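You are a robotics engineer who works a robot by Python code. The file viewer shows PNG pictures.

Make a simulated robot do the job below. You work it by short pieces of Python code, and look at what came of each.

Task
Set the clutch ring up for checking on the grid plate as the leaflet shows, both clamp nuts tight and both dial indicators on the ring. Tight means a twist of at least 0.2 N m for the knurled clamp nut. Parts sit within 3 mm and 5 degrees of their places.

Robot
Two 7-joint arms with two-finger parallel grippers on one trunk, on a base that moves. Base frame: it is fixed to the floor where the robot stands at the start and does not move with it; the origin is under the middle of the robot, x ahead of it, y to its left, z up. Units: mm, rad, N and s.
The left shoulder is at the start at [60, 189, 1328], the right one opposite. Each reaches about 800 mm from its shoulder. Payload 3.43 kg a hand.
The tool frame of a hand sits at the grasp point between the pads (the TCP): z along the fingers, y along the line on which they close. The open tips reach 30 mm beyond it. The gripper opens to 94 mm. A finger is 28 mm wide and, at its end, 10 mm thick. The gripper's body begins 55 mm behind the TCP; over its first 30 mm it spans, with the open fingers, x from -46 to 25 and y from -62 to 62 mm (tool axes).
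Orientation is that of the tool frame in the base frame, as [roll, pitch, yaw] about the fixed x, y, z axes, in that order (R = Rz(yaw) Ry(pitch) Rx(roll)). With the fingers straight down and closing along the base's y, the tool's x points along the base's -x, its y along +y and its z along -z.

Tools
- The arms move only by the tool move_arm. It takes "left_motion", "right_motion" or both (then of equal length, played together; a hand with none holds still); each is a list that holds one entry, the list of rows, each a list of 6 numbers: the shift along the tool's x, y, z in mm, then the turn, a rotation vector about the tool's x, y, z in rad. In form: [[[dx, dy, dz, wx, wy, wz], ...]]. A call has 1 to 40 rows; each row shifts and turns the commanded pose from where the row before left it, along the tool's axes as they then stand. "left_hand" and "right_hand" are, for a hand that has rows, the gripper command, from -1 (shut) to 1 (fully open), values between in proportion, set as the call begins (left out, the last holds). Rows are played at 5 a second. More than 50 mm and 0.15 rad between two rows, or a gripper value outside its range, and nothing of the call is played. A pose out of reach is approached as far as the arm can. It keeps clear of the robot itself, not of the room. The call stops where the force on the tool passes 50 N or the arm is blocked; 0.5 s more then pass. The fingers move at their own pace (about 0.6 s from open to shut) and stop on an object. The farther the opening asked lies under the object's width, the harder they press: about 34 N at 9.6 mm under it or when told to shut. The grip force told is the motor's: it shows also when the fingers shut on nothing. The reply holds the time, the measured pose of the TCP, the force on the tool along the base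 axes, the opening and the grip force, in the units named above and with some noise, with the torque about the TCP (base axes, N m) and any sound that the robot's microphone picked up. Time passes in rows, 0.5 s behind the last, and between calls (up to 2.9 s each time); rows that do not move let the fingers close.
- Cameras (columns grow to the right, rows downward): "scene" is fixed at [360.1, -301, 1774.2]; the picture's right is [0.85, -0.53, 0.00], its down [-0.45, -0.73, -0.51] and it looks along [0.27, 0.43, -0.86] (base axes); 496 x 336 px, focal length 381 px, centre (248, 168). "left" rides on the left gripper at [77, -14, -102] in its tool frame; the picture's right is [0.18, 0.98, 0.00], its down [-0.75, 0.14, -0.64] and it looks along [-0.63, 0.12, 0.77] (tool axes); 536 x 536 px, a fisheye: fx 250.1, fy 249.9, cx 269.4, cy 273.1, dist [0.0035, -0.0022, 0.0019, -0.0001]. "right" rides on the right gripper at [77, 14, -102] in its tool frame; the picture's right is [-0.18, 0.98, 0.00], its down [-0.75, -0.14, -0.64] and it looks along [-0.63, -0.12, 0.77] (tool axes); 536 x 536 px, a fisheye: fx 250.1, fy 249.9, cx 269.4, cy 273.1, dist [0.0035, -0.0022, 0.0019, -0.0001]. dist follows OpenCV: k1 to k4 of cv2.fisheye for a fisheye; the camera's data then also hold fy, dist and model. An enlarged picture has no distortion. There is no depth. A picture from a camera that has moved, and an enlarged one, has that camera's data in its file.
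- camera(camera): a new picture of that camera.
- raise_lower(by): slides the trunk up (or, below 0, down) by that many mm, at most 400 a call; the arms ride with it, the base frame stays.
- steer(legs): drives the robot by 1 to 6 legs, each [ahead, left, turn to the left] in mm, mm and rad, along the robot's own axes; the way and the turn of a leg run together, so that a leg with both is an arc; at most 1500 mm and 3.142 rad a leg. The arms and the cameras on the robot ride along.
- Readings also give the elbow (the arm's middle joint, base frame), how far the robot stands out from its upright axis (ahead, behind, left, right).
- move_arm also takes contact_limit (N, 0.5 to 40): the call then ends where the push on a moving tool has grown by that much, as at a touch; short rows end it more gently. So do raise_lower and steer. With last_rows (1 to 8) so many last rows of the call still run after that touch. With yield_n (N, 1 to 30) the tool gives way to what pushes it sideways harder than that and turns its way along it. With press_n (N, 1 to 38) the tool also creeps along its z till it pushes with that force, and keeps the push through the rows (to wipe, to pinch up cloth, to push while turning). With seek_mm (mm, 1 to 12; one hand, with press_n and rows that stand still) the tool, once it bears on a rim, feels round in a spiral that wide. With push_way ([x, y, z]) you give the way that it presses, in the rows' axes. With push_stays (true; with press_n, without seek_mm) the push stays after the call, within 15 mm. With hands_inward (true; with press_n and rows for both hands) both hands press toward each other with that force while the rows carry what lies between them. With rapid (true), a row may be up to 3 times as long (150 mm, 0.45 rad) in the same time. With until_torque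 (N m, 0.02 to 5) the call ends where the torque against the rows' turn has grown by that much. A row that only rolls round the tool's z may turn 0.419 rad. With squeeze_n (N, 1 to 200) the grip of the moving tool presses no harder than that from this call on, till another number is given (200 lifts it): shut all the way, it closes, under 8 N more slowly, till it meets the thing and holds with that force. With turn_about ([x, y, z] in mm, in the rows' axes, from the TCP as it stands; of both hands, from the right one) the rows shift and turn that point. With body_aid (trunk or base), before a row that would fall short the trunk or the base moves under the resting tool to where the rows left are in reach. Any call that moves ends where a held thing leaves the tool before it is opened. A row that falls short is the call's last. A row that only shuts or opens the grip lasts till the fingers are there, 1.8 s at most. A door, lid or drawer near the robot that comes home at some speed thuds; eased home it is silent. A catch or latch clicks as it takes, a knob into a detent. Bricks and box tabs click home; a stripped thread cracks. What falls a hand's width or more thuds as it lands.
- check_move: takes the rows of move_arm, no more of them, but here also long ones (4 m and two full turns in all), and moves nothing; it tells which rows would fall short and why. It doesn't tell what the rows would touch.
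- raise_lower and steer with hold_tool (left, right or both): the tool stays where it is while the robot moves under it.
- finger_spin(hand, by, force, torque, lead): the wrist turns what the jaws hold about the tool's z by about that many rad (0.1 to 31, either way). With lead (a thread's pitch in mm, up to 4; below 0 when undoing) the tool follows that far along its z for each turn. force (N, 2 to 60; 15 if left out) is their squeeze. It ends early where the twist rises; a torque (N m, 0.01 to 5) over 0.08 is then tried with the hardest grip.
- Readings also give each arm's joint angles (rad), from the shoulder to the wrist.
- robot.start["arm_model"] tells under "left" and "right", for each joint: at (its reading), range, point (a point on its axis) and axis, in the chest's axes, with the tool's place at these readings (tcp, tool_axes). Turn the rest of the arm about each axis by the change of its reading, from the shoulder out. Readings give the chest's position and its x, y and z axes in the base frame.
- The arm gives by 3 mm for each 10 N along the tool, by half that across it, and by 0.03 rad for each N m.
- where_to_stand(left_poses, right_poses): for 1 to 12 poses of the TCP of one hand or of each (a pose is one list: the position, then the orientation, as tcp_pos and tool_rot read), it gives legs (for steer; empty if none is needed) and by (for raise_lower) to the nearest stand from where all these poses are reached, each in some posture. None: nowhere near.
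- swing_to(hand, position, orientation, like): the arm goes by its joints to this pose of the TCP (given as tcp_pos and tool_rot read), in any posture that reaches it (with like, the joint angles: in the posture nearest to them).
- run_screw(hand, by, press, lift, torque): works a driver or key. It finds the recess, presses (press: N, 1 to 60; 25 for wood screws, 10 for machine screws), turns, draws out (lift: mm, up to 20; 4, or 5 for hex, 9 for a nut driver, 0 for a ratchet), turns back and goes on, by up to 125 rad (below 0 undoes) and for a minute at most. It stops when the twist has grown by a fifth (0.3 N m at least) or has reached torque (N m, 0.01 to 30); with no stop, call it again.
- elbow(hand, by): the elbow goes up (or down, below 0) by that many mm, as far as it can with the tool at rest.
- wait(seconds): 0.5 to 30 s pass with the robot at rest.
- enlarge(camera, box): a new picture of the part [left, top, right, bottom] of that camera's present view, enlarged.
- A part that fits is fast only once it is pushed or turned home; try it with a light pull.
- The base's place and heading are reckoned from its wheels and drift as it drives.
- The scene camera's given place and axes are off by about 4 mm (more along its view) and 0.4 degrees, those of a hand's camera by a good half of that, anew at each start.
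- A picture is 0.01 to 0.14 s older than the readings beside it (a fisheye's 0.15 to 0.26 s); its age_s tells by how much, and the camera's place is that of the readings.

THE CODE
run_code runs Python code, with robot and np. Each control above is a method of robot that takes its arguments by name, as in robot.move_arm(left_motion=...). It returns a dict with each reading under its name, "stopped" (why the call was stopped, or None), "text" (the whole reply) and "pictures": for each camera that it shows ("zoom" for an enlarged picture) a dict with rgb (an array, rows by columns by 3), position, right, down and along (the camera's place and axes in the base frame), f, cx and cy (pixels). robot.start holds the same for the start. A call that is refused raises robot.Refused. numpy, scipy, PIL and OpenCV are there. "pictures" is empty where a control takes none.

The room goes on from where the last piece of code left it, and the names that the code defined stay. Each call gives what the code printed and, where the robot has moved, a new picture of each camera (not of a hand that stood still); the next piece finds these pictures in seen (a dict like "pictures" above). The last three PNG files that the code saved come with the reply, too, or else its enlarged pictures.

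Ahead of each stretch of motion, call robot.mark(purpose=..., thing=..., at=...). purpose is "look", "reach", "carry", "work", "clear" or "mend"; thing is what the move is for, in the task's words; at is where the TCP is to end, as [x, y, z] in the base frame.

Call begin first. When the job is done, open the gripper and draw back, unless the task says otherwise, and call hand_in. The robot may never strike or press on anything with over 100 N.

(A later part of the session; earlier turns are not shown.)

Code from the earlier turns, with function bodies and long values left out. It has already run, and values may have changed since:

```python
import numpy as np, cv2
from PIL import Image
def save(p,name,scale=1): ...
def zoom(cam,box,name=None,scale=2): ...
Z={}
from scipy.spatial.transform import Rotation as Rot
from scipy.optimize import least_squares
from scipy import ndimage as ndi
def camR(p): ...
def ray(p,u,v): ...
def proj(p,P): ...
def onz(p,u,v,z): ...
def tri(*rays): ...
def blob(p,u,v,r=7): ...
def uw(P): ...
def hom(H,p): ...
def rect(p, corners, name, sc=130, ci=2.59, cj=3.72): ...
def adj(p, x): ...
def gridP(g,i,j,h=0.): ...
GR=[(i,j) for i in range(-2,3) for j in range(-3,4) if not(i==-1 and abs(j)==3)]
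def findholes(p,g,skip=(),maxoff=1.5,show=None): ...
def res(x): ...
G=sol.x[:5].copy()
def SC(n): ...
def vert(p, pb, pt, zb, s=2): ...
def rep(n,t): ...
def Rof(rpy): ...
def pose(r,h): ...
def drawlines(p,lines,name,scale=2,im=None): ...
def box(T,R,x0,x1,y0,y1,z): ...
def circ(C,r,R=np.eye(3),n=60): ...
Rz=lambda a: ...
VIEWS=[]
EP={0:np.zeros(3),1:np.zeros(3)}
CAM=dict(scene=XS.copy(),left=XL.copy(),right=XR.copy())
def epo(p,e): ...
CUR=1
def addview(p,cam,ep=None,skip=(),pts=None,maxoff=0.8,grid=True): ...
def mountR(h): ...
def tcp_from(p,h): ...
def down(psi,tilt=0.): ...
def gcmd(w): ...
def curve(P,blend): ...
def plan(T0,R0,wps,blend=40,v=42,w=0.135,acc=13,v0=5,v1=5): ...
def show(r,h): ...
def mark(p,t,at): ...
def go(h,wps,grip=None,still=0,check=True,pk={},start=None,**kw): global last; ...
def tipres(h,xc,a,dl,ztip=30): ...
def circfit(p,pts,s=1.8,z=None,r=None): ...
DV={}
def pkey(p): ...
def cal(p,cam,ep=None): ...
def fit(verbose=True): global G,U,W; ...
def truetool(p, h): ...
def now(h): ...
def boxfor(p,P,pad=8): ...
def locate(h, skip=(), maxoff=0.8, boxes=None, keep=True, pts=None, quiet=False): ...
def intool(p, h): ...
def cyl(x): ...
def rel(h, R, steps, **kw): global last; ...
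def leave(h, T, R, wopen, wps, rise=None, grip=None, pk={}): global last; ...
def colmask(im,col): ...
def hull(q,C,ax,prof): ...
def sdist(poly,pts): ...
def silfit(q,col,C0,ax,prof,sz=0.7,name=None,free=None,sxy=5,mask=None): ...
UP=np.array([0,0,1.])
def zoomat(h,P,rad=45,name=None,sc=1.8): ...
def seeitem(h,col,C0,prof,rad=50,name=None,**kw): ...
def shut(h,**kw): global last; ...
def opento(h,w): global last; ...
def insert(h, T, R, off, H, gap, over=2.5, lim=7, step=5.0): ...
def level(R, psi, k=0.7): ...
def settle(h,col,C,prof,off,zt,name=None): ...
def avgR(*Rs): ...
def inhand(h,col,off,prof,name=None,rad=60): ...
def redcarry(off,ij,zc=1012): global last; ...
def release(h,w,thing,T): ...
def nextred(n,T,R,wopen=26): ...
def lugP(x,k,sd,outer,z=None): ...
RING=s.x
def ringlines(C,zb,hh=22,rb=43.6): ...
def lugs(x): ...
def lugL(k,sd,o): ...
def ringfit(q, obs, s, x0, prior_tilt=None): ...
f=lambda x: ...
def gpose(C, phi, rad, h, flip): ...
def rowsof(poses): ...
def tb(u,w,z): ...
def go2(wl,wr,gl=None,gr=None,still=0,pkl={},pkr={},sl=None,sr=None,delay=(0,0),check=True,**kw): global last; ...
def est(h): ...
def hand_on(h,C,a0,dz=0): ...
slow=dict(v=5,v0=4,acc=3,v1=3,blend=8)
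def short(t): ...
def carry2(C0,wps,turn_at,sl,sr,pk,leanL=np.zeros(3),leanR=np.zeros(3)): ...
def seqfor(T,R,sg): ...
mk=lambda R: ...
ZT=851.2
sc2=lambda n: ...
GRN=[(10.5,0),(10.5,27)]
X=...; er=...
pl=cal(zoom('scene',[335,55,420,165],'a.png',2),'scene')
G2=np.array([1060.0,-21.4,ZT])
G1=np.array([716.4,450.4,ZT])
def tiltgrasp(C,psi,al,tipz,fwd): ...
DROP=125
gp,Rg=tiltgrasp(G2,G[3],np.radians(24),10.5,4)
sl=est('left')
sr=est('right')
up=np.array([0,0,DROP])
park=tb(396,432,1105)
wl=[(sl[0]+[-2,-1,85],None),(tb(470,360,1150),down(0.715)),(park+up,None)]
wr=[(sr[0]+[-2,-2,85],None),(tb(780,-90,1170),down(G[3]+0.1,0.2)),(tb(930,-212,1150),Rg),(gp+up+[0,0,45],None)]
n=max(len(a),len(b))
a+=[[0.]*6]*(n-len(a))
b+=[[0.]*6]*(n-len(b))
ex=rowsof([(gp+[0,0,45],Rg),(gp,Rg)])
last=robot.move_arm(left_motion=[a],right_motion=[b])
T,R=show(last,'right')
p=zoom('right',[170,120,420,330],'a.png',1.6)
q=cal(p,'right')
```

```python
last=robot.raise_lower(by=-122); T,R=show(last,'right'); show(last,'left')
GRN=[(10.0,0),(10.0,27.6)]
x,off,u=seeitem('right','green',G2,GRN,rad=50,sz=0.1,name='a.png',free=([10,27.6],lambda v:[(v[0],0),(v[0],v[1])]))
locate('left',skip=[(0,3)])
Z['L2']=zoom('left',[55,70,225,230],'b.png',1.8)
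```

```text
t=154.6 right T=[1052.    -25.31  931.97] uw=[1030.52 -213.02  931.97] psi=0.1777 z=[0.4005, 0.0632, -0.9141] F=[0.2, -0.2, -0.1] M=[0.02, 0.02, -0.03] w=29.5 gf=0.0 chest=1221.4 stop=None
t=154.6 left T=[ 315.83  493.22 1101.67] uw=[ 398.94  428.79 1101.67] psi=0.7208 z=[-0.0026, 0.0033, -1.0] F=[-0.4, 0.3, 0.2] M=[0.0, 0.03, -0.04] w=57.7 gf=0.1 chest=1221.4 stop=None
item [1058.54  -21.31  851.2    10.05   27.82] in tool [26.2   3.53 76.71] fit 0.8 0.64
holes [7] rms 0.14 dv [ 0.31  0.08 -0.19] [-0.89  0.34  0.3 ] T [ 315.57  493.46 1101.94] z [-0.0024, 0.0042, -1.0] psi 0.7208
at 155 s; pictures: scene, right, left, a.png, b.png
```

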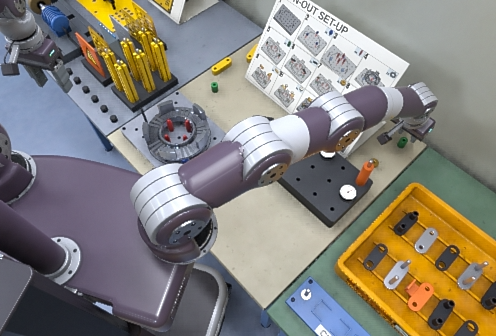

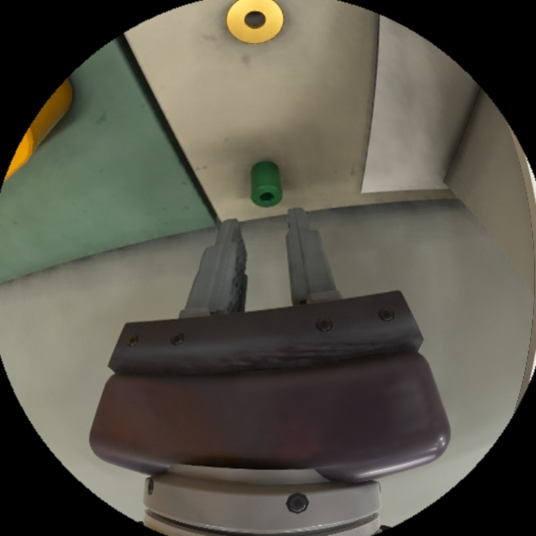

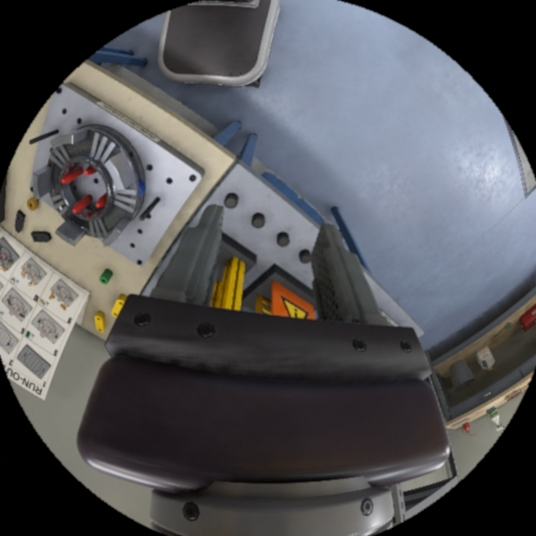

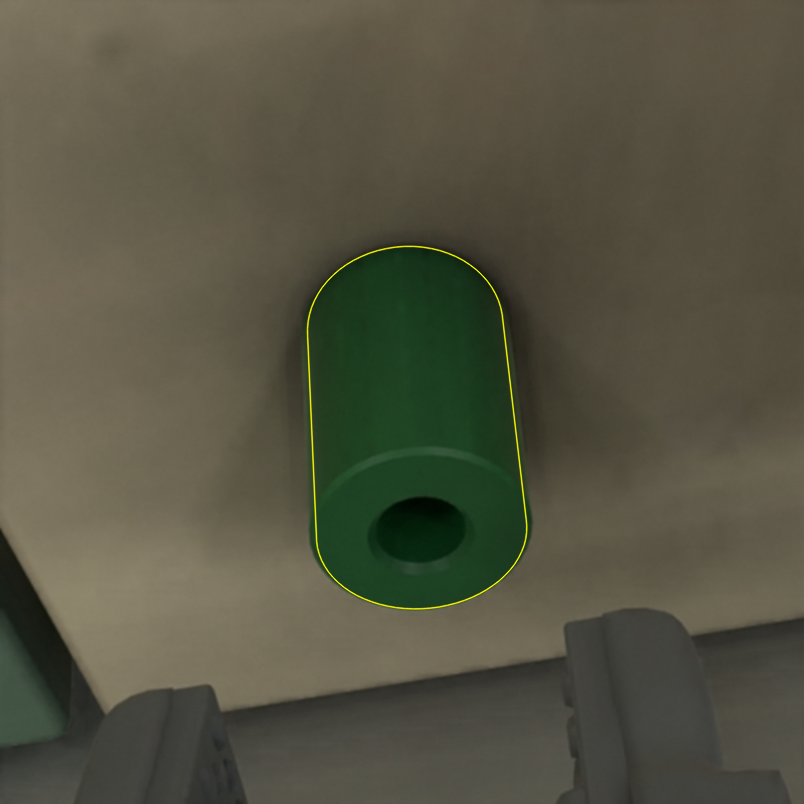

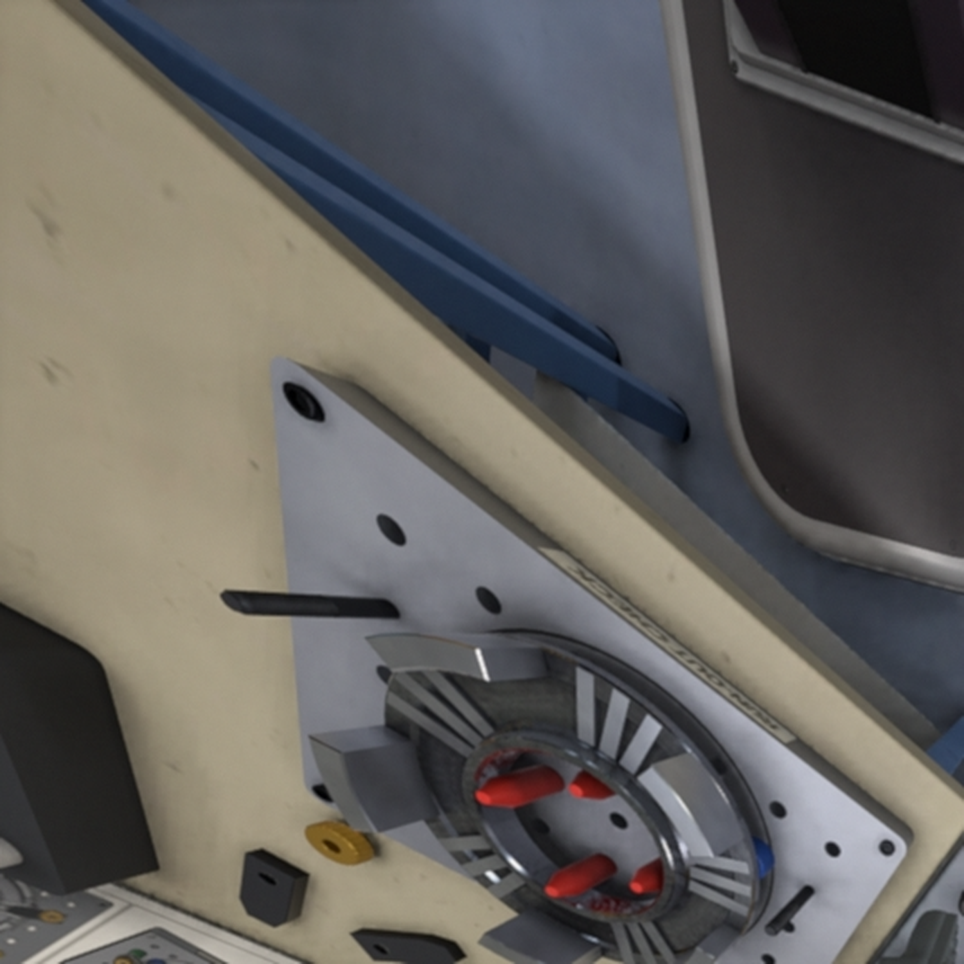

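```python
Z['ringS4']=zoom('scene',[130,92,225,175]); q=cal(Z['ringS4'],'scene')
xr=RING.copy(); xr[:2]=G[:2]; xr[2]=G[2]+17.6+41.9; xr[3]=G[3]
_=drawlines(q,[([lugP(xr,k,sd,o) for sd,o in ((1,1),(1,0),(-1,0),(-1,1),(1,1))],(255,255,0)) for k in range(5)]+[(circ(gridP(G,*ij,45.3),3),(0,255,0)) for ij in ((1,0),(-1,0),(0,1),(0,-1))],'b.png',2)
T,R=est('right'); C=x[:3].copy(); C[:2]=(C[:2]*2+G2[:2])/3
gp,Rg=tiltgrasp(C,G[3],np.radians(24),11,4)
Rt=avgR(R,Rg,Rg,Rg)
T,R=go('right',[(gp+[0,0,28],Rt),(gp,None)],start=(T,R),grip=36,pk=slow,still=1,contact_limit=5)
print('err',T-gp,Rot.from_matrix(Rg.T@R).as_rotvec()*1000)
GRN=[(10.3,0),(10.3,27.6)]
x,off,u=seeitem('right','green',C,GRN,rad=50,sz=0.05,name='a.png')
```

```text
t=156.9 right T=[1051.39  -22.53  890.53] uw=[1030.41 -210.17  890.53] psi=0.1808 z=[0.4004, 0.0707, -0.9136] F=[-0.6, 1.1, 0.9] M=[0.01, 0.01, 0.0] w=36.3 gf=0.2 chest=1221.4 stop=None
    ["right joints allow a turn about the tool's z of: [3.316, -2.618]"]
err [0.43 0.28 0.92] [ 2.    0.18 -2.05]
item [1060.2   -20.02  851.84] in tool [ 7.4   0.99 39.05] fit 0.53 0.48
at 157 s; pictures: scene, right, b.png, a.png
```

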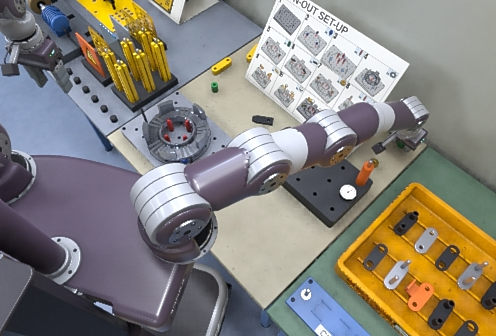

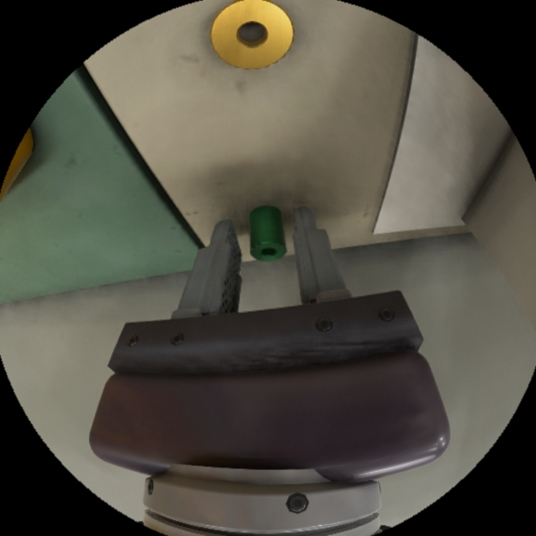

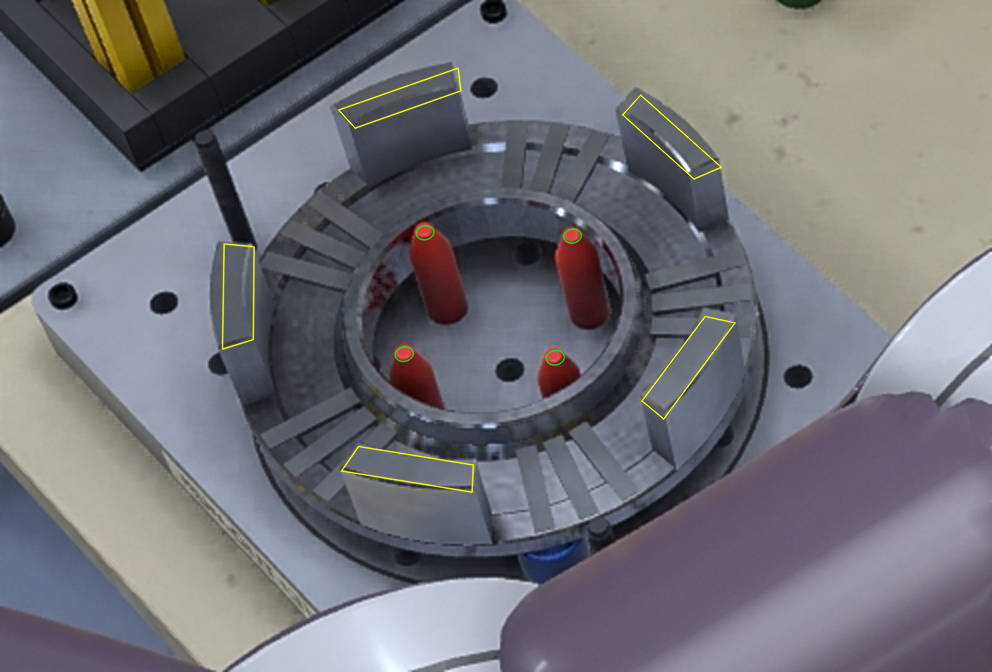

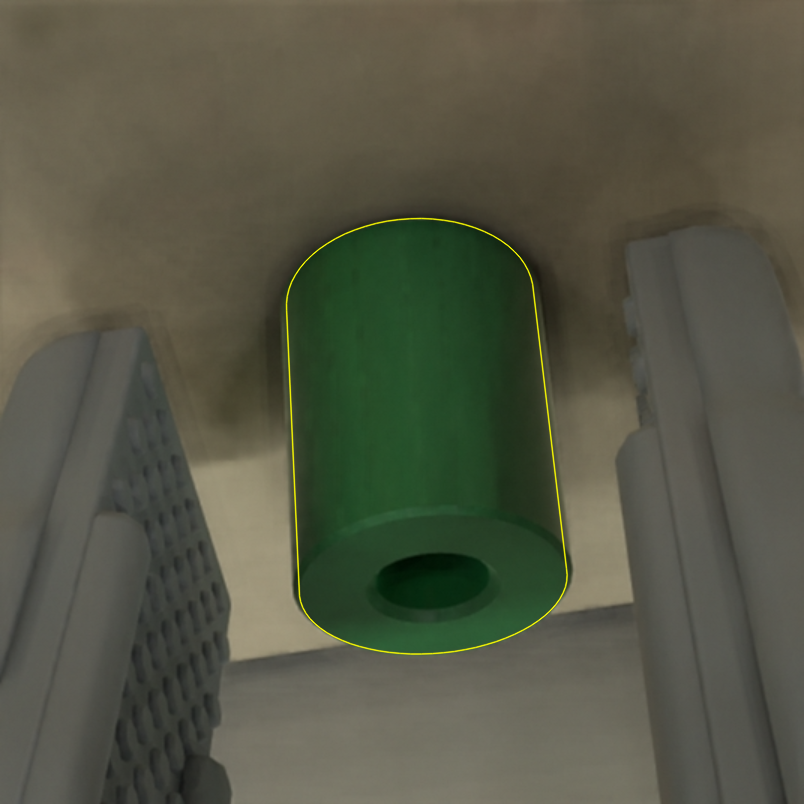

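```python
T0,R0=est('right'); axis_t=R0.T@UP
last=robot.move_arm(right_motion=[[[0,0.6,0,0,0,0]]],right_hand=-1); T,R=show(last,'right')
T,R=est('right'); R=avgR(R,R0); offS=np.array([7.4,0,39.2]); axis_t=R.T@UP; print(axis_t)
STUD=62.3
H=gridP(G,-1,-3); Rp=down(G[3]+np.radians(64),np.radians(24)); seatT=H-Rp@offS; hov=seatT+[0,0,STUD+9]
mark('carry','green sleeve',seatT)
wps=[(T+[-8,-2,130],None),(tb(900,-205,1075),None),(tb(660,20,1050),Rp),(hov+[0,0,45],None),(hov,None)]
T,R=go('right',wps,start=(T,R),pk=dict(blend=[50,60,70,30],v0=3,acc=10,v1=3),still=3)
T,R=locate('right'); print('err',T-hov,Rot.from_matrix(Rp.T@R).as_rotvec()*1000,last['right_joint angles'])
Z['s1']=zoom('right',[205,150,335,280],'a.png',1.8)
Z['s1L']=zoomat('left',H+[0,0,70],28,'b.png')
```

```text
t=157.6 right T=[1052.63  -22.38  890.  ] uw=[1031.66 -210.25  890.  ] psi=0.1796 z=[0.3994, 0.0701, -0.9141] F=[-0.1, 0.2, -0.5] M=[0.04, 0.01, 0.03] w=20.6 gf=33.6 chest=1221.4 stop=None
    ["right joints allow a turn about the tool's z of: [3.316, -2.618]"]
[-0.41 -0.   -0.91]
t=163.4 right T=[513.03 211.96 986.22] uw=[542.66 116.81 986.22] psi=1.2979 z=[0.1078, 0.3917, -0.9138] F=[-0.3, 1.0, -1.6] M=[-0.01, 0.04, 0.0] w=20.6 gf=34.1 chest=1223.5 stop=None
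    ["right joints allow a turn about the tool's z of: [6.109, 0.0]"]
holes [4, 3] rms 3.53 dv [ 4.49  1.77 -0.15] [ 4.94 -7.49 -7.83] T [510.13 213.69 987.58] z [0.1154, 0.383, -0.9165] psi 1.2951
err [-3.03  1.6   1.3 ] [ 7.46  7.41 -1.45] [-0.3, -0.316, 1.286, 2.018, 2.705, 0.274, -2.981]
at 163 s; pictures: scene, right, a.png, b.png
```

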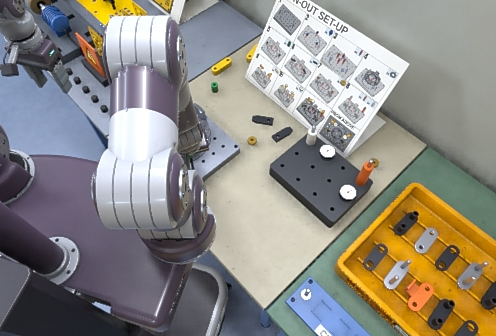

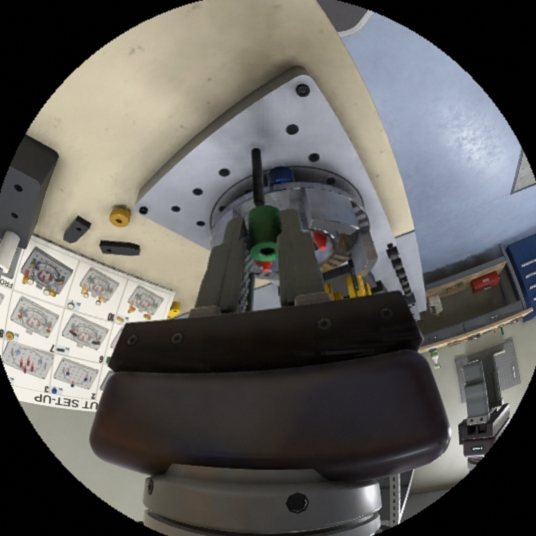

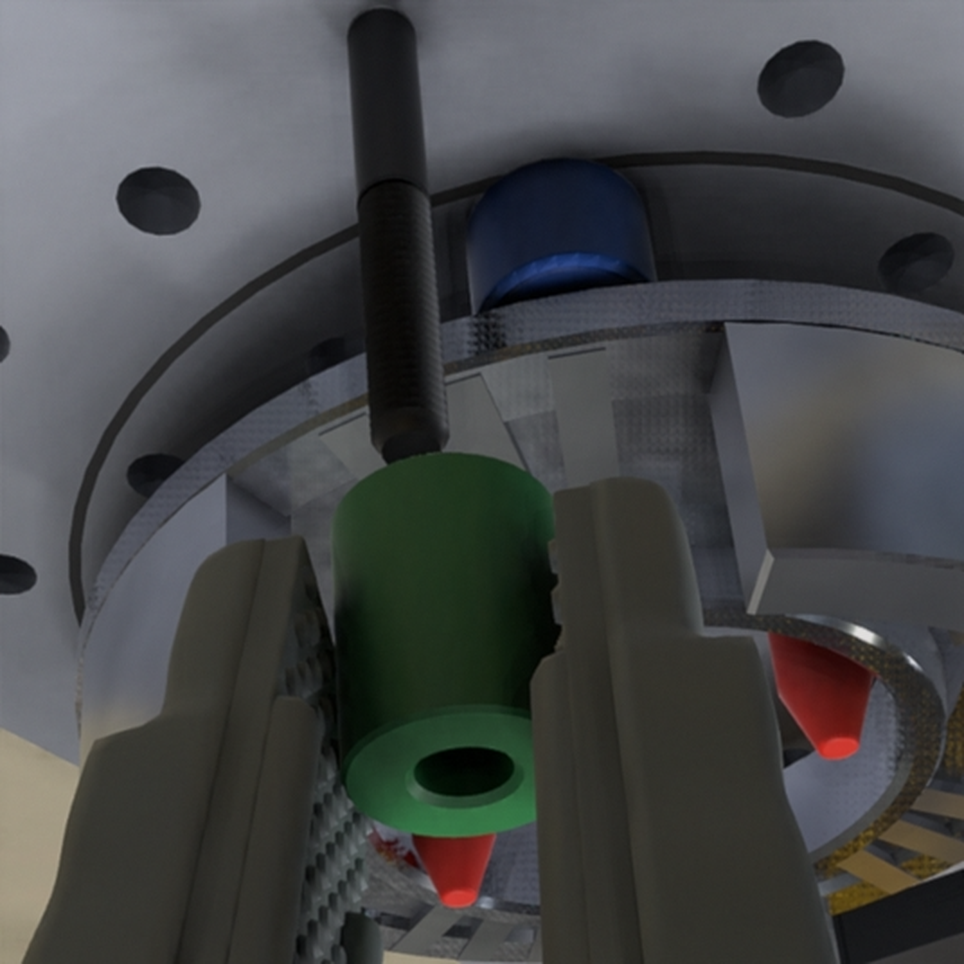

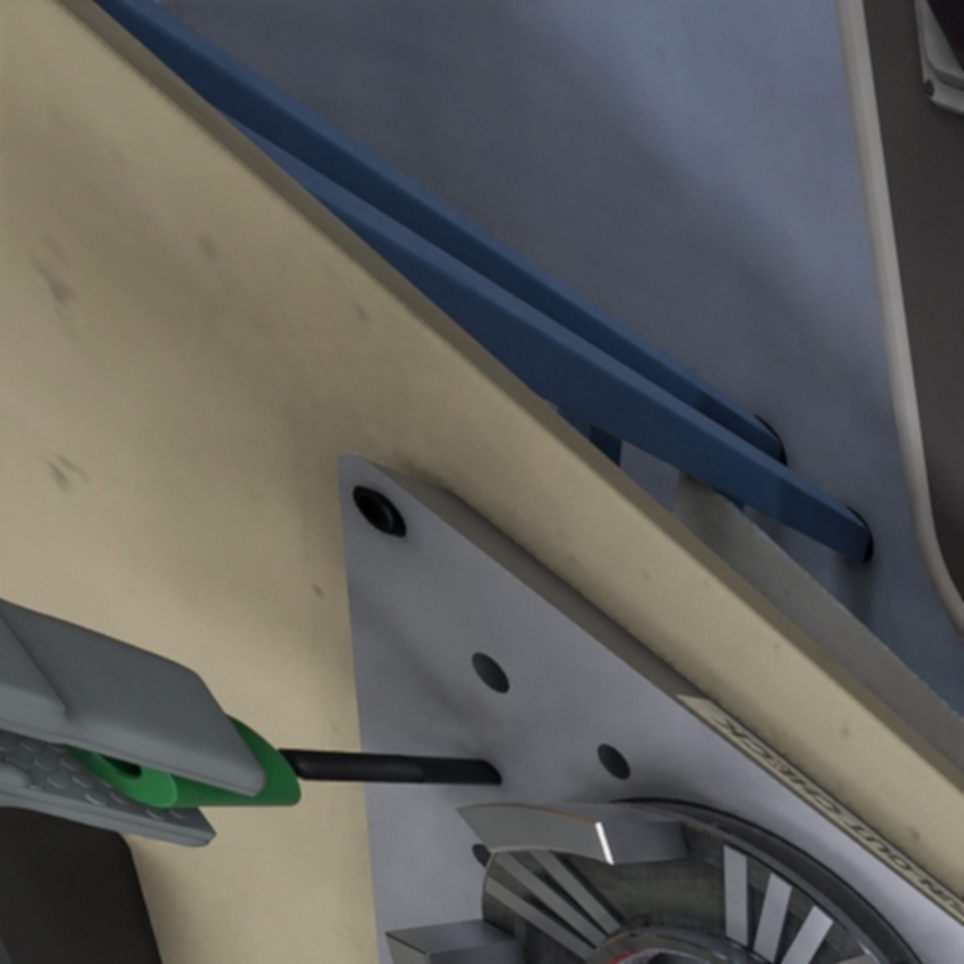

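```python
del VIEWS[-2:]
HIDDEN={k for k in GR if np.hypot(*k)<2.5}
def locate(h,skip=(),maxoff=0.9,quiet=False,extra=None,keep=False,maxang=1.2):
    p0=robot.camera(camera=h)['pictures'][h]; k=pkey(p0); DV.pop(k,None); q=cal(p0,h)
    ks=[g for g in GR if g not in HIDDEN and g not in skip]; obs=[]
    for g in ks:
        P=gridP(G,*g); c=(P-q['position'])@camR(q)
        if np.arctan2(np.hypot(c[0],c[1]),c[2])>maxang: continue
        uv=proj(q,P)
        if min(uv)<22 or max(uv)>514: continue
        rad=max(24,1.3*250*14/np.linalg.norm(c)); 
        if min(uv)<rad or max(uv)>536-rad: rad=21
        p=zoom(h,[int(uv[0]-rad),int(uv[1]-rad),int(uv[0]+rad),int(uv[1]+rad)])
        o=holefit(cal(p,h),P)
        if o is not None: obs.append((g,p,o))
    def res(dv,ob):
        r=[dv[:3]/0.8,dv[3:]/0.002]
        for g,p,o in ob:
            qq=epo(adj(p,CAM[h]+dv),EP[CUR]); r.append((onz(qq,*o,G[2])-gridP(G,*g))[:2]/0.08)
        if extra: r.append(extra(dv))
        return np.concatenate(r)
    while True:
        s=least_squares(res,np.zeros(6),args=(obs,),x_scale='jac'); e=np.linalg.norm(s.fun[6:6+2*len(obs)].reshape(-1,2),axis=1)*0.08 if obs else np.zeros(1)
        if e.max()<0.3 or len(obs)<=3: break
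        obs.pop(int(e.argmax()))
    DV[k]=s.x; T,R=truetool(p0,h)
    if not quiet: print('holes',[o[0] for o in obs],'max mm %.2f'%e.max(),'dv',s.x[:3],s.x[3:]*1000,'T',T,'z',np.round(R[:,2],4).tolist(),'psi %.4f'%np.arctan2(-R[0,1],R[1,1]))
    return T,R
def rectify(q,P,half,res=0.1,z=None):
    g=np.arange(-half,half+res/2,res); X,Y=np.meshgrid(g,g); pts=np.stack([P[0]+X,P[1]+Y,np.full_like(X,P[2])],-1)
    uv=(proj(q,pts)-0.5).astype(np.float32); ok=(uv[...,0]>0)&(uv[...,1]>0)&(uv[...,0]<q['rgb'].shape[1]-1)&(uv[...,1]<q['rgb'].shape[0]-1)
    return cv2.remap(q['rgb'],uv[...,0],uv[...,1],cv2.INTER_LINEAR),g,ok
def holefit(q,P,r=5.2,half=12,dark=True,minfrac=0.72):
    # a round hole of known size in a level plane near P; gives its centre pixel
    im,g,ok=rectify(q,P,half); gr=cv2.GaussianBlur(im.astype(np.float32).mean(2),(0,0),1.2); n=len(g); c0=(n-1)/2
    ang=np.linspace(0,2*np.pi,48,endpoint=False); ca,sa=np.cos(ang),np.sin(ang); rp=r/0.1
    def samp(x,y): return ndi.map_coordinates(gr,[y,x],order=1,mode='nearest')
    m=int((half-r-1.2)/0.1); xs=np.arange(-m,m+1,3.); CX,CY=np.meshgrid(xs+c0,xs+c0)
    a=samp(CX[...,None]+(rp+5)*ca,CY[...,None]+(rp+5)*sa); b=samp(CX[...,None]+(rp-5)*ca,CY[...,None]+(rp-5)*sa)
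    sc_=np.clip((a-b)/(a+b+10)*(1 if dark else -1),-0.1,0.25).mean(-1); i=np.unravel_index(sc_.argmax(),sc_.shape); cx,cy=CX[i],CY[i]
    if sc_.max()<0.08: return None
    rr=np.arange(rp-7,rp+7.1,0.5); prof=samp(cx+np.outer(ca,rr),cy+np.outer(sa,rr)); d=np.gradient(prof,axis=1)*(1 if dark else -1)
    w=np.clip(d-0.4*d.max(1,keepdims=True),0,None); good=d.max(1)>0.3*np.median(d.max(1)); re=(w*rr).sum(1)/(w.sum(1)+1e-9)
    px,py=cx+ca*re,cy+sa*re
    o=least_squares(lambda x:np.r_[np.hypot(px-x[0],py-x[1])[good]-x[2],(x[2]-rp)*0.5],[cx,cy,rp],loss='cauchy',f_scale=0.7)
    if (np.abs(o.fun[:-1])<1.3).sum()<minfrac*48 or not ok[int(o.x[1]),int(o.x[0])]: return None
    return proj(q,np.array([P[0]+(o.x[0]-c0)*0.1,P[1]+(o.x[1]-c0)*0.1,P[2]]))
T,R=locate('right'); print('err',T-hov); locate('left')
def cylines(C,ax,r,h,q,col):
    hl=hull(q,C,ax,[(r,0),(r,h)]); return hl
def overlay(q,items,name,scale=1.8):
    im=cv2.resize(q['rgb'],None,fx=scale,fy=scale,interpolation=cv2.INTER_CUBIC)
    for C,ax,prof,col in items: cv2.polylines(im,[np.int32((hull(q,np.array(C,float),np.array(ax,float),prof)*scale-0.5)*8)],True,col,1,cv2.LINE_AA,3)
    Image.fromarray(im).save(name)
GRN=[(10.75,0),(10.75,27.6)]; STP=[(4,0),(4,STUD-1.2),(2.8,STUD)]
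Z['s1L']=zoom('left',[62,88,112,138])
for q,nm in ((cal(Z['s1'],'right'),'a.png'),(cal(Z['s1L'],'left'),'b.png')):
    overlay(q,[(H,UP,STP,(255,0,0)),(T+R@offS,R@axis_t,GRN,(255,255,0))],nm)
print('sleeve bottom - stud top',T+R@offS-H-[0,0,STUD])
```

```text
holes [(-2, -3), (-2, -2), (0, -3), (1, -3), (2, -3), (2, -2)] max mm 0.05 dv [ 2.21  0.99 -1.56] [-1.    0.16 -0.47] T [510.76 212.05 988.08] z [0.1084, 0.3924, -0.9134] psi 1.2982
err [-2.4  -0.03  1.8 ]
holes [(-2, -3), (-2, -2), (-2, 2), (-2, 3), (1, 3), (2, 3)] max mm 0.05 dv [ 0.77 -0.41 -1.1 ] [-0.43  0.24  0.25] T [ 313.44  493.93 1101.26] z [-0.0016, 0.0042, -1.0] psi 0.7217
sleeve bottom - stud top [-2.46  0.   10.8 ]
at 163 s; pictures: a.png, b.png
```

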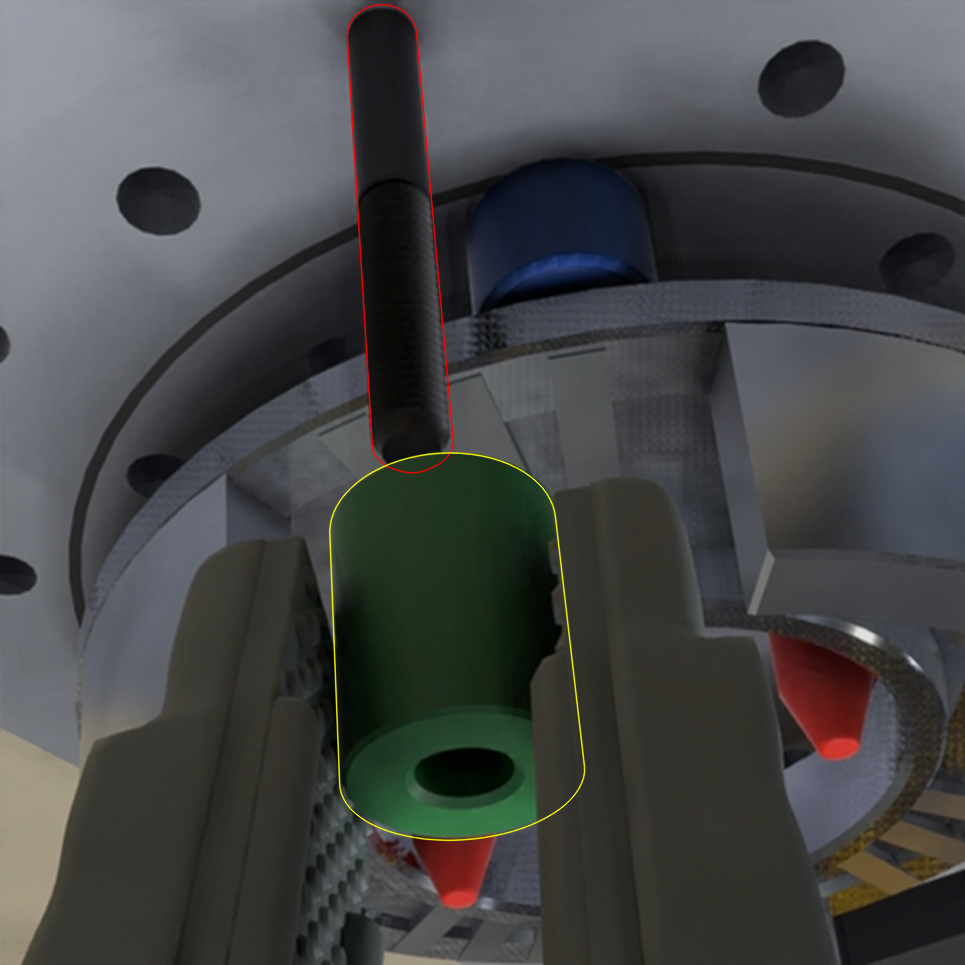

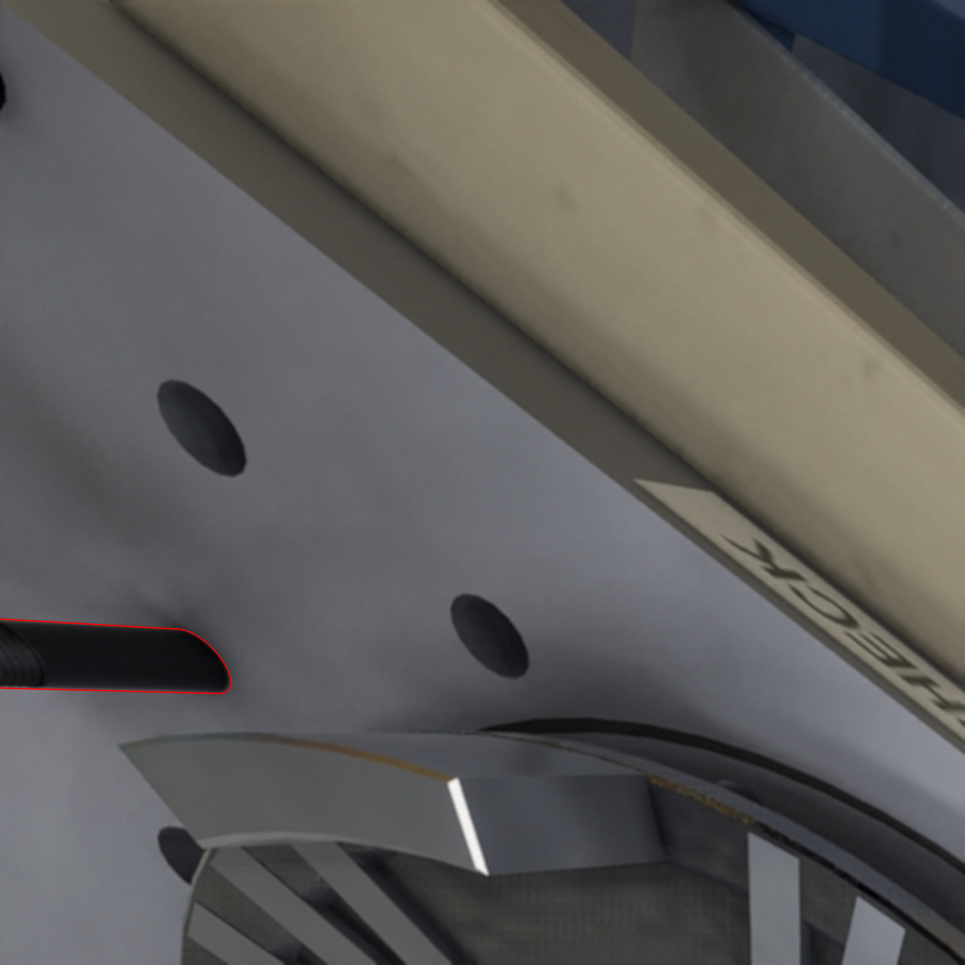

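```python
p=zoomat('left',H+[0,0,75],22); q=cal(p,'left')
overlay(q,[(H,UP,STP,(255,0,0)),(T+R@offS,R@axis_t,GRN,(255,255,0))],'b.png')
d=H-(T+R@offS); print(d)
rows=[[float(a) for a in np.r_[R.T@np.array(s_),0,0,0]] for s_ in [[d[0]*0.7,d[1]*0.7,-3]]+[[0,0,-5]]*15]
print(robot.check_move(right_motion=[rows])['text'])
```

```text
[  2.46  -0.   -73.1 ]
every row is in reach
at 163 s; pictures: scene, b.png
```

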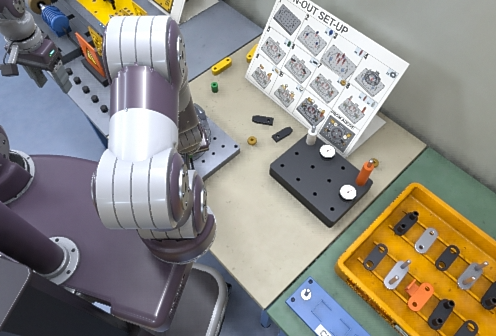

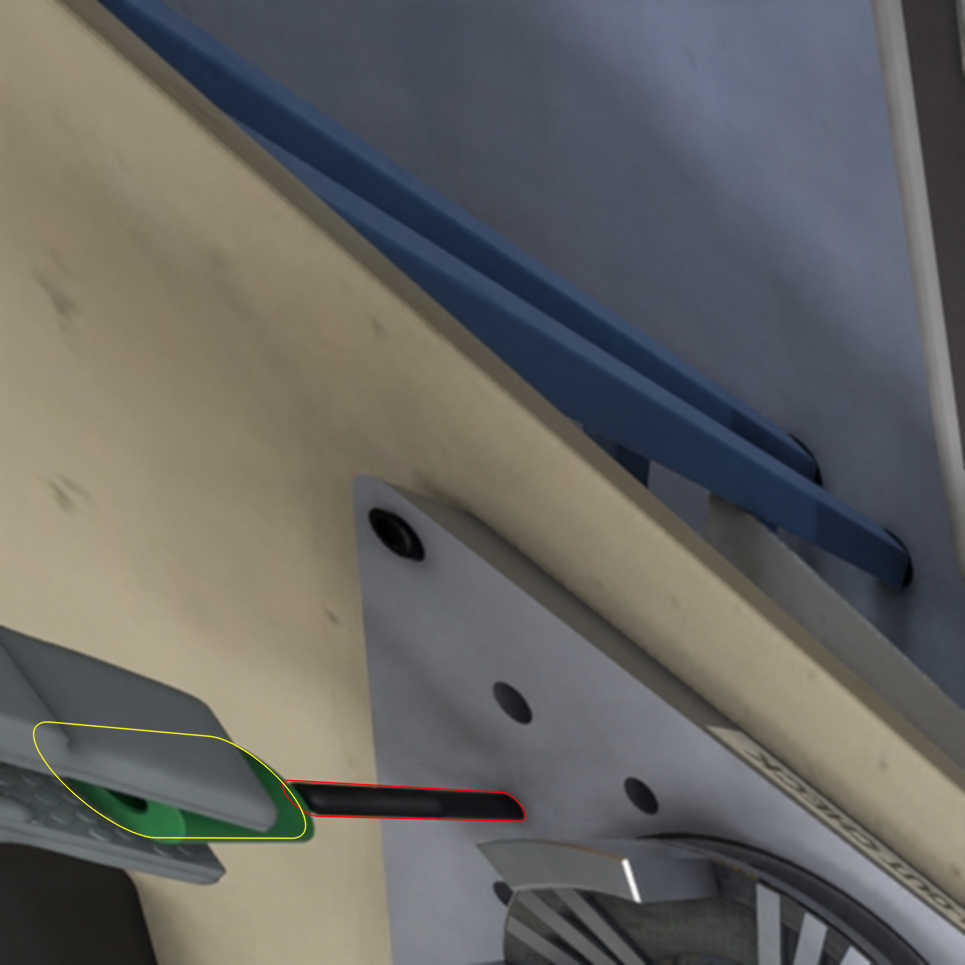

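```python
def insert(h,T,R,off,H,gap,over=4.5,lim=7,step=5.,plan_off=None,gain=0.7,**kw):
    # off: the part's seat point in the tool frame; H: where it is to sit; gap: free fall before the parts meet
    d=H-(T+R@np.array(off)); print('to seat',d); dz=-d[2]+over
    d0=d if plan_off is None else H-(T+R@np.array(plan_off)); lat=d-(1-gain)*d0
    a=max(gap-3.5,0); st=[[lat[0],lat[1],-a*0.4],[0,0,-a*0.6],[0,0,-1.5],[0,0,-2],[0,0,-2.5]]
    rest=dz-a-6-3.5; n=max(1,int(np.ceil(rest/step))); st+=[[0,0,-rest/n]]*n+[[0,0,-2],[0,0,-1.5]]
    rel(h,R,st,contact_limit=lim,**kw); T,R=locate(h); e=T+R@np.array(off)-H; print('seat error',e); return T,R,e
off2=np.array([6.9,0,40.2])
T,R,e=insert('right',T,R,off2,H,gap=10,plan_off=offS,lim=6)
Z['s1']=zoom('right',[205,150,335,280],'a.png',1.8)
```

```text
to seat [  2.23  -0.83 -72.39]
t=167.2 right T=[514.4  210.78 921.08] uw=[543.8  115.4  921.08] psi=1.2974 z=[0.1024, 0.3936, -0.9136] F=[0.0, 0.1, -0.6] M=[-0.01, 0.02, 0.0] w=20.6 gf=33.4 chest=1220.6 stop=None
    ['right hand out of reach, approached as far as the arm can: row 17 (row 17: joint 2, 3, 7 at its end (1 is at the shoulder); short by 3.0 mm and 0.017 rad)', "right joints allow a turn about the tool's z of: [6.109, 0.0]"]
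holes [(-2, -3), (-2, -2), (1, -3), (2, -3), (2, -2)] max mm 0.02 dv [1.11 0.24 0.39] [0.77 0.98 0.01] T [513.45 211.67 921.13] z [0.1014, 0.3933, -0.9138] psi 1.2984
seat error [0.16 0.49 5.43]
at 167 s; pictures: scene, right, a.png
```

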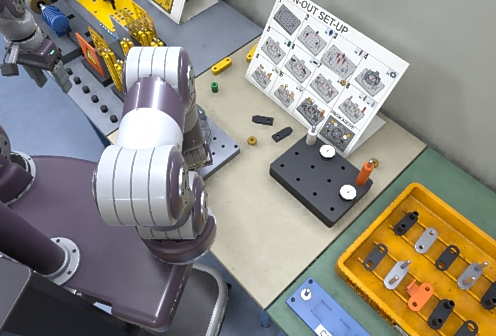

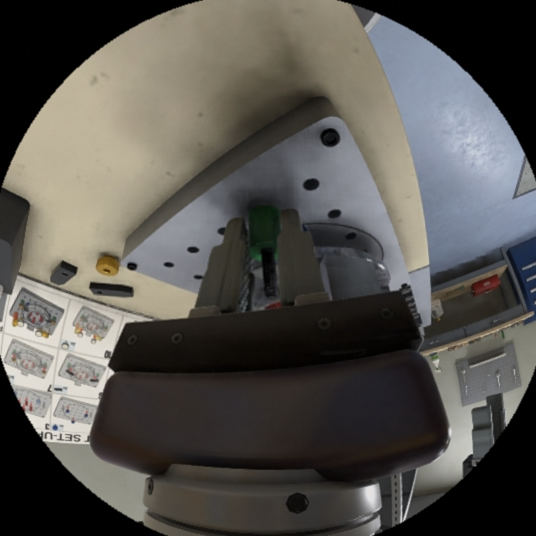

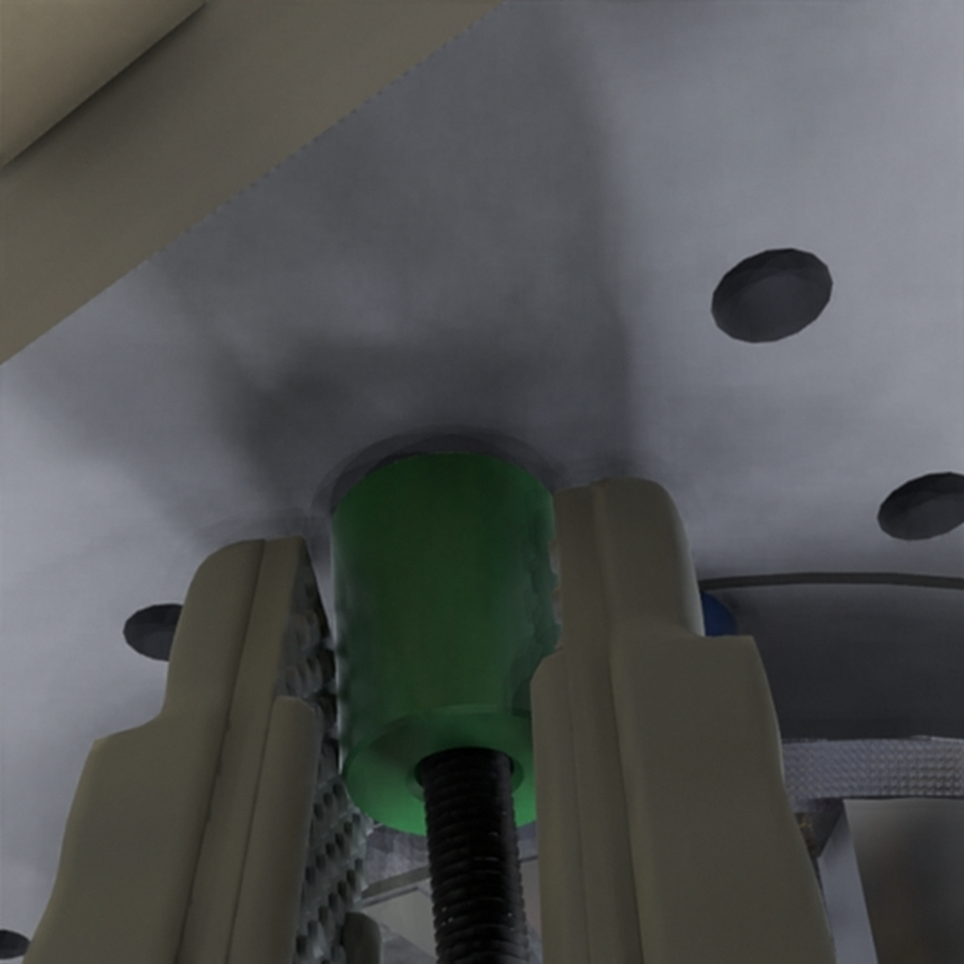

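```python
last=robot.raise_lower(by=-6,contact_limit=5); show(last,'right')
T,R=release('right',31,'green sleeve',T)
print('seat',T+R@off2-H,last['right_joint angles'])
psi1=G[3]+np.radians(45); AL1=np.radians(6)
gp,Rg=tiltgrasp(G1,psi1,AL1,11,1)
wps=[(T+[0,0,85]-R[:,2]*[10,10,0],None),(tb(670,230,1030),down(G[3]+np.radians(58),np.radians(14))),(gp+[0,0,95],Rg),(gp+[0,0,30],None)]
rows,X=plan(T,R,wps,blend=[30,60,40],v1=3,acc=11); print(len(rows),robot.check_move(right_motion=[rows+rowsof([(gp+[0,0,30],Rg),(gp,Rg)])])['text'])
```

```text
t=168.4 right T=[512.64 212.38 916.08] uw=[542.35 117.29 916.08] psi=1.2975 z=[0.1016, 0.3922, -0.9143] F=[0.2, -0.1, -0.8] M=[-0.02, -0.01, 0.01] w=20.6 gf=33.7 chest=1217.3 stop=the force on the tool changed by as much as was asked; the commanded pose is now the measured one
    ['stopped: the force on the tool changed by as much as was asked; the commanded pose is now the measured one']
t=169.2 right T=[512.63 212.84 916.01] uw=[542.43 117.74 916.01] psi=1.2975 z=[0.1015, 0.3916, -0.9145] F=[-0.2, -0.2, 0.2] M=[0.0, 0.01, -0.02] w=31.2 gf=0.0 chest=1217.3 stop=None
    ["right joints allow a turn about the tool's z of: [6.109, 0.0]"]
holes [(-2, -3), (-2, -2), (1, -3), (2, -3)] max mm 0.01 dv [-0.82 -0.21 -0.04] [-0.08 -0.62 -0.38] T [513.38 212.35 915.78] z [0.1021, 0.3914, -0.9146] psi 1.2971
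seat [0.1  1.09 0.06] [-0.283, -0.312, 1.67, 1.674, 2.716, 0.316, -3.007]
14 right hand would fall short: row 7 (row 7: the arm can't take that pose from this posture; short by 26.0 mm and 0.035 rad; another posture of the arm reaches the last pose; with body_aid the robot looks for a place from which the rows are in reach)
at 169 s; pictures: scene, right, left, 624_zoom.png, 625_zoom.png, 626_zoom.png
```

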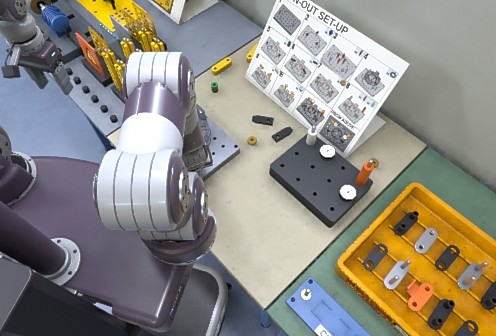

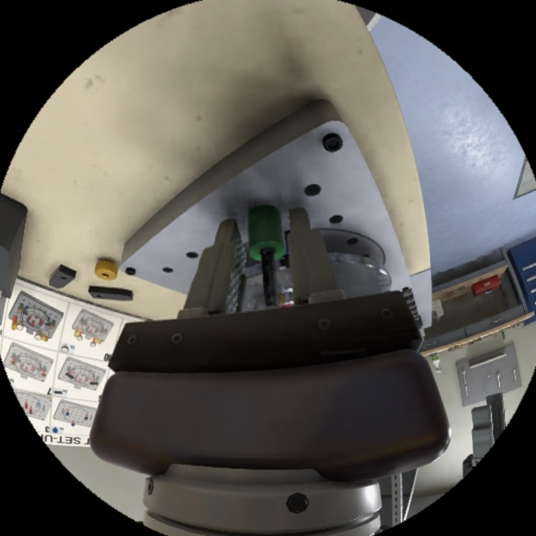

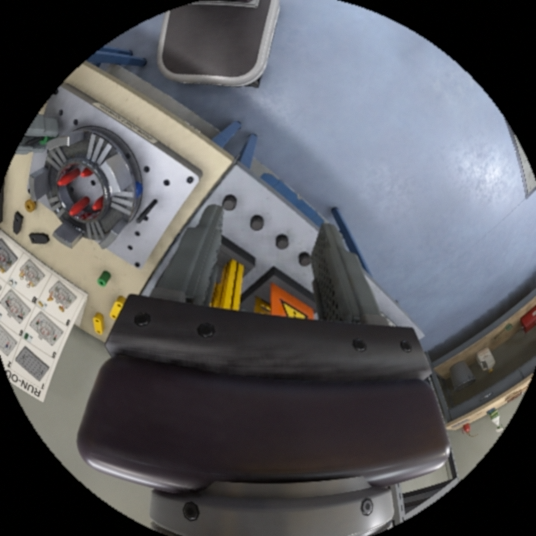

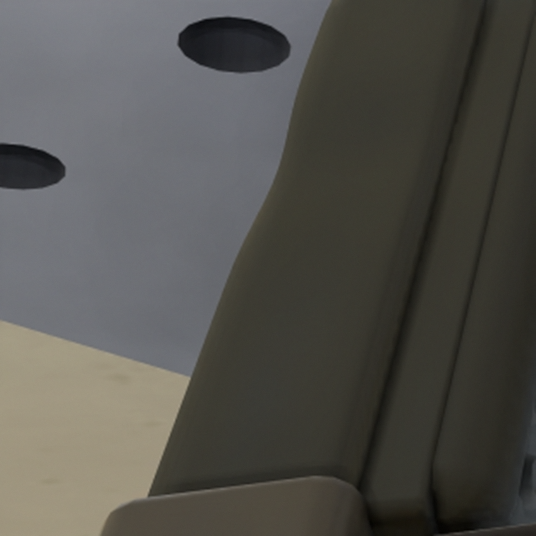

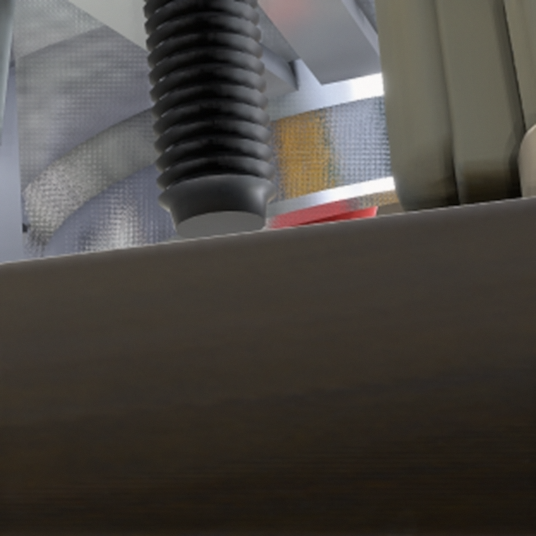

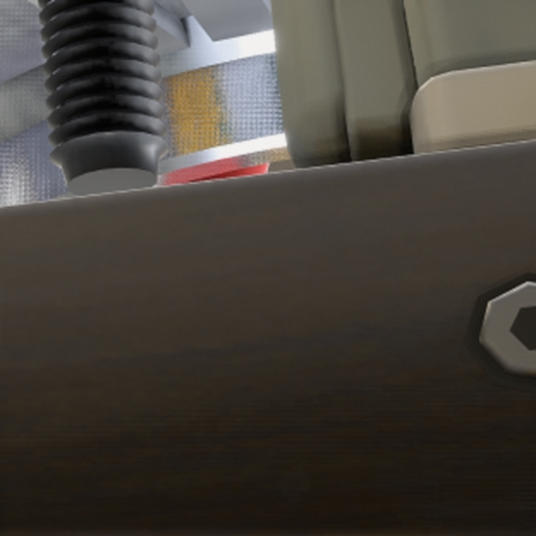

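```python
best=None
for ps,tl in ((64,24),(70,24),(64,18),(75,20),(58,24),(80,15)):
  for mid in ((670,230,1030),(690,210,1030),(720,250,1020)):
    wps=[(T+[0,0,85]-R[:,2]*[10,10,0],None),(tb(*mid),down(G[3]+np.radians(ps),np.radians(tl))),(gp+[0,0,95],Rg),(gp+[0,0,30],None)]
    rows,X=plan(T,R,wps,blend=[30,60,40],v1=3,acc=11); t=short(robot.check_move(right_motion=[rows+rowsof([(gp+[0,0,30],Rg),(gp,Rg)])])['text']); print(ps,tl,mid,len(rows),t)
```

```text
64 24 (670, 230, 1030) 14 ok
64 24 (690, 210, 1030) 14 ok
64 24 (720, 250, 1020) 15 ok
70 24 (670, 230, 1030) 15 ok
70 24 (690, 210, 1030) 15 ok
70 24 (720, 250, 1020) 16 ok
64 18 (670, 230, 1030) 14 ok
64 18 (690, 210, 1030) 14 ok
64 18 (720, 250, 1020) 15 ok
75 20 (670, 230, 1030) 15 ok
75 20 (690, 210, 1030) 15 ok
75 20 (720, 250, 1020) 16 ok
58 24 (670, 230, 1030) 14 ok
58 24 (690, 210, 1030) 14 ok
58 24 (720, 250, 1020) 15 ok
80 15 (670, 230, 1030) 16 ok
80 15 (690, 210, 1030) 16 ok
80 15 (720, 250, 1020) 17 ok
at 169 s; pictures: scene
```

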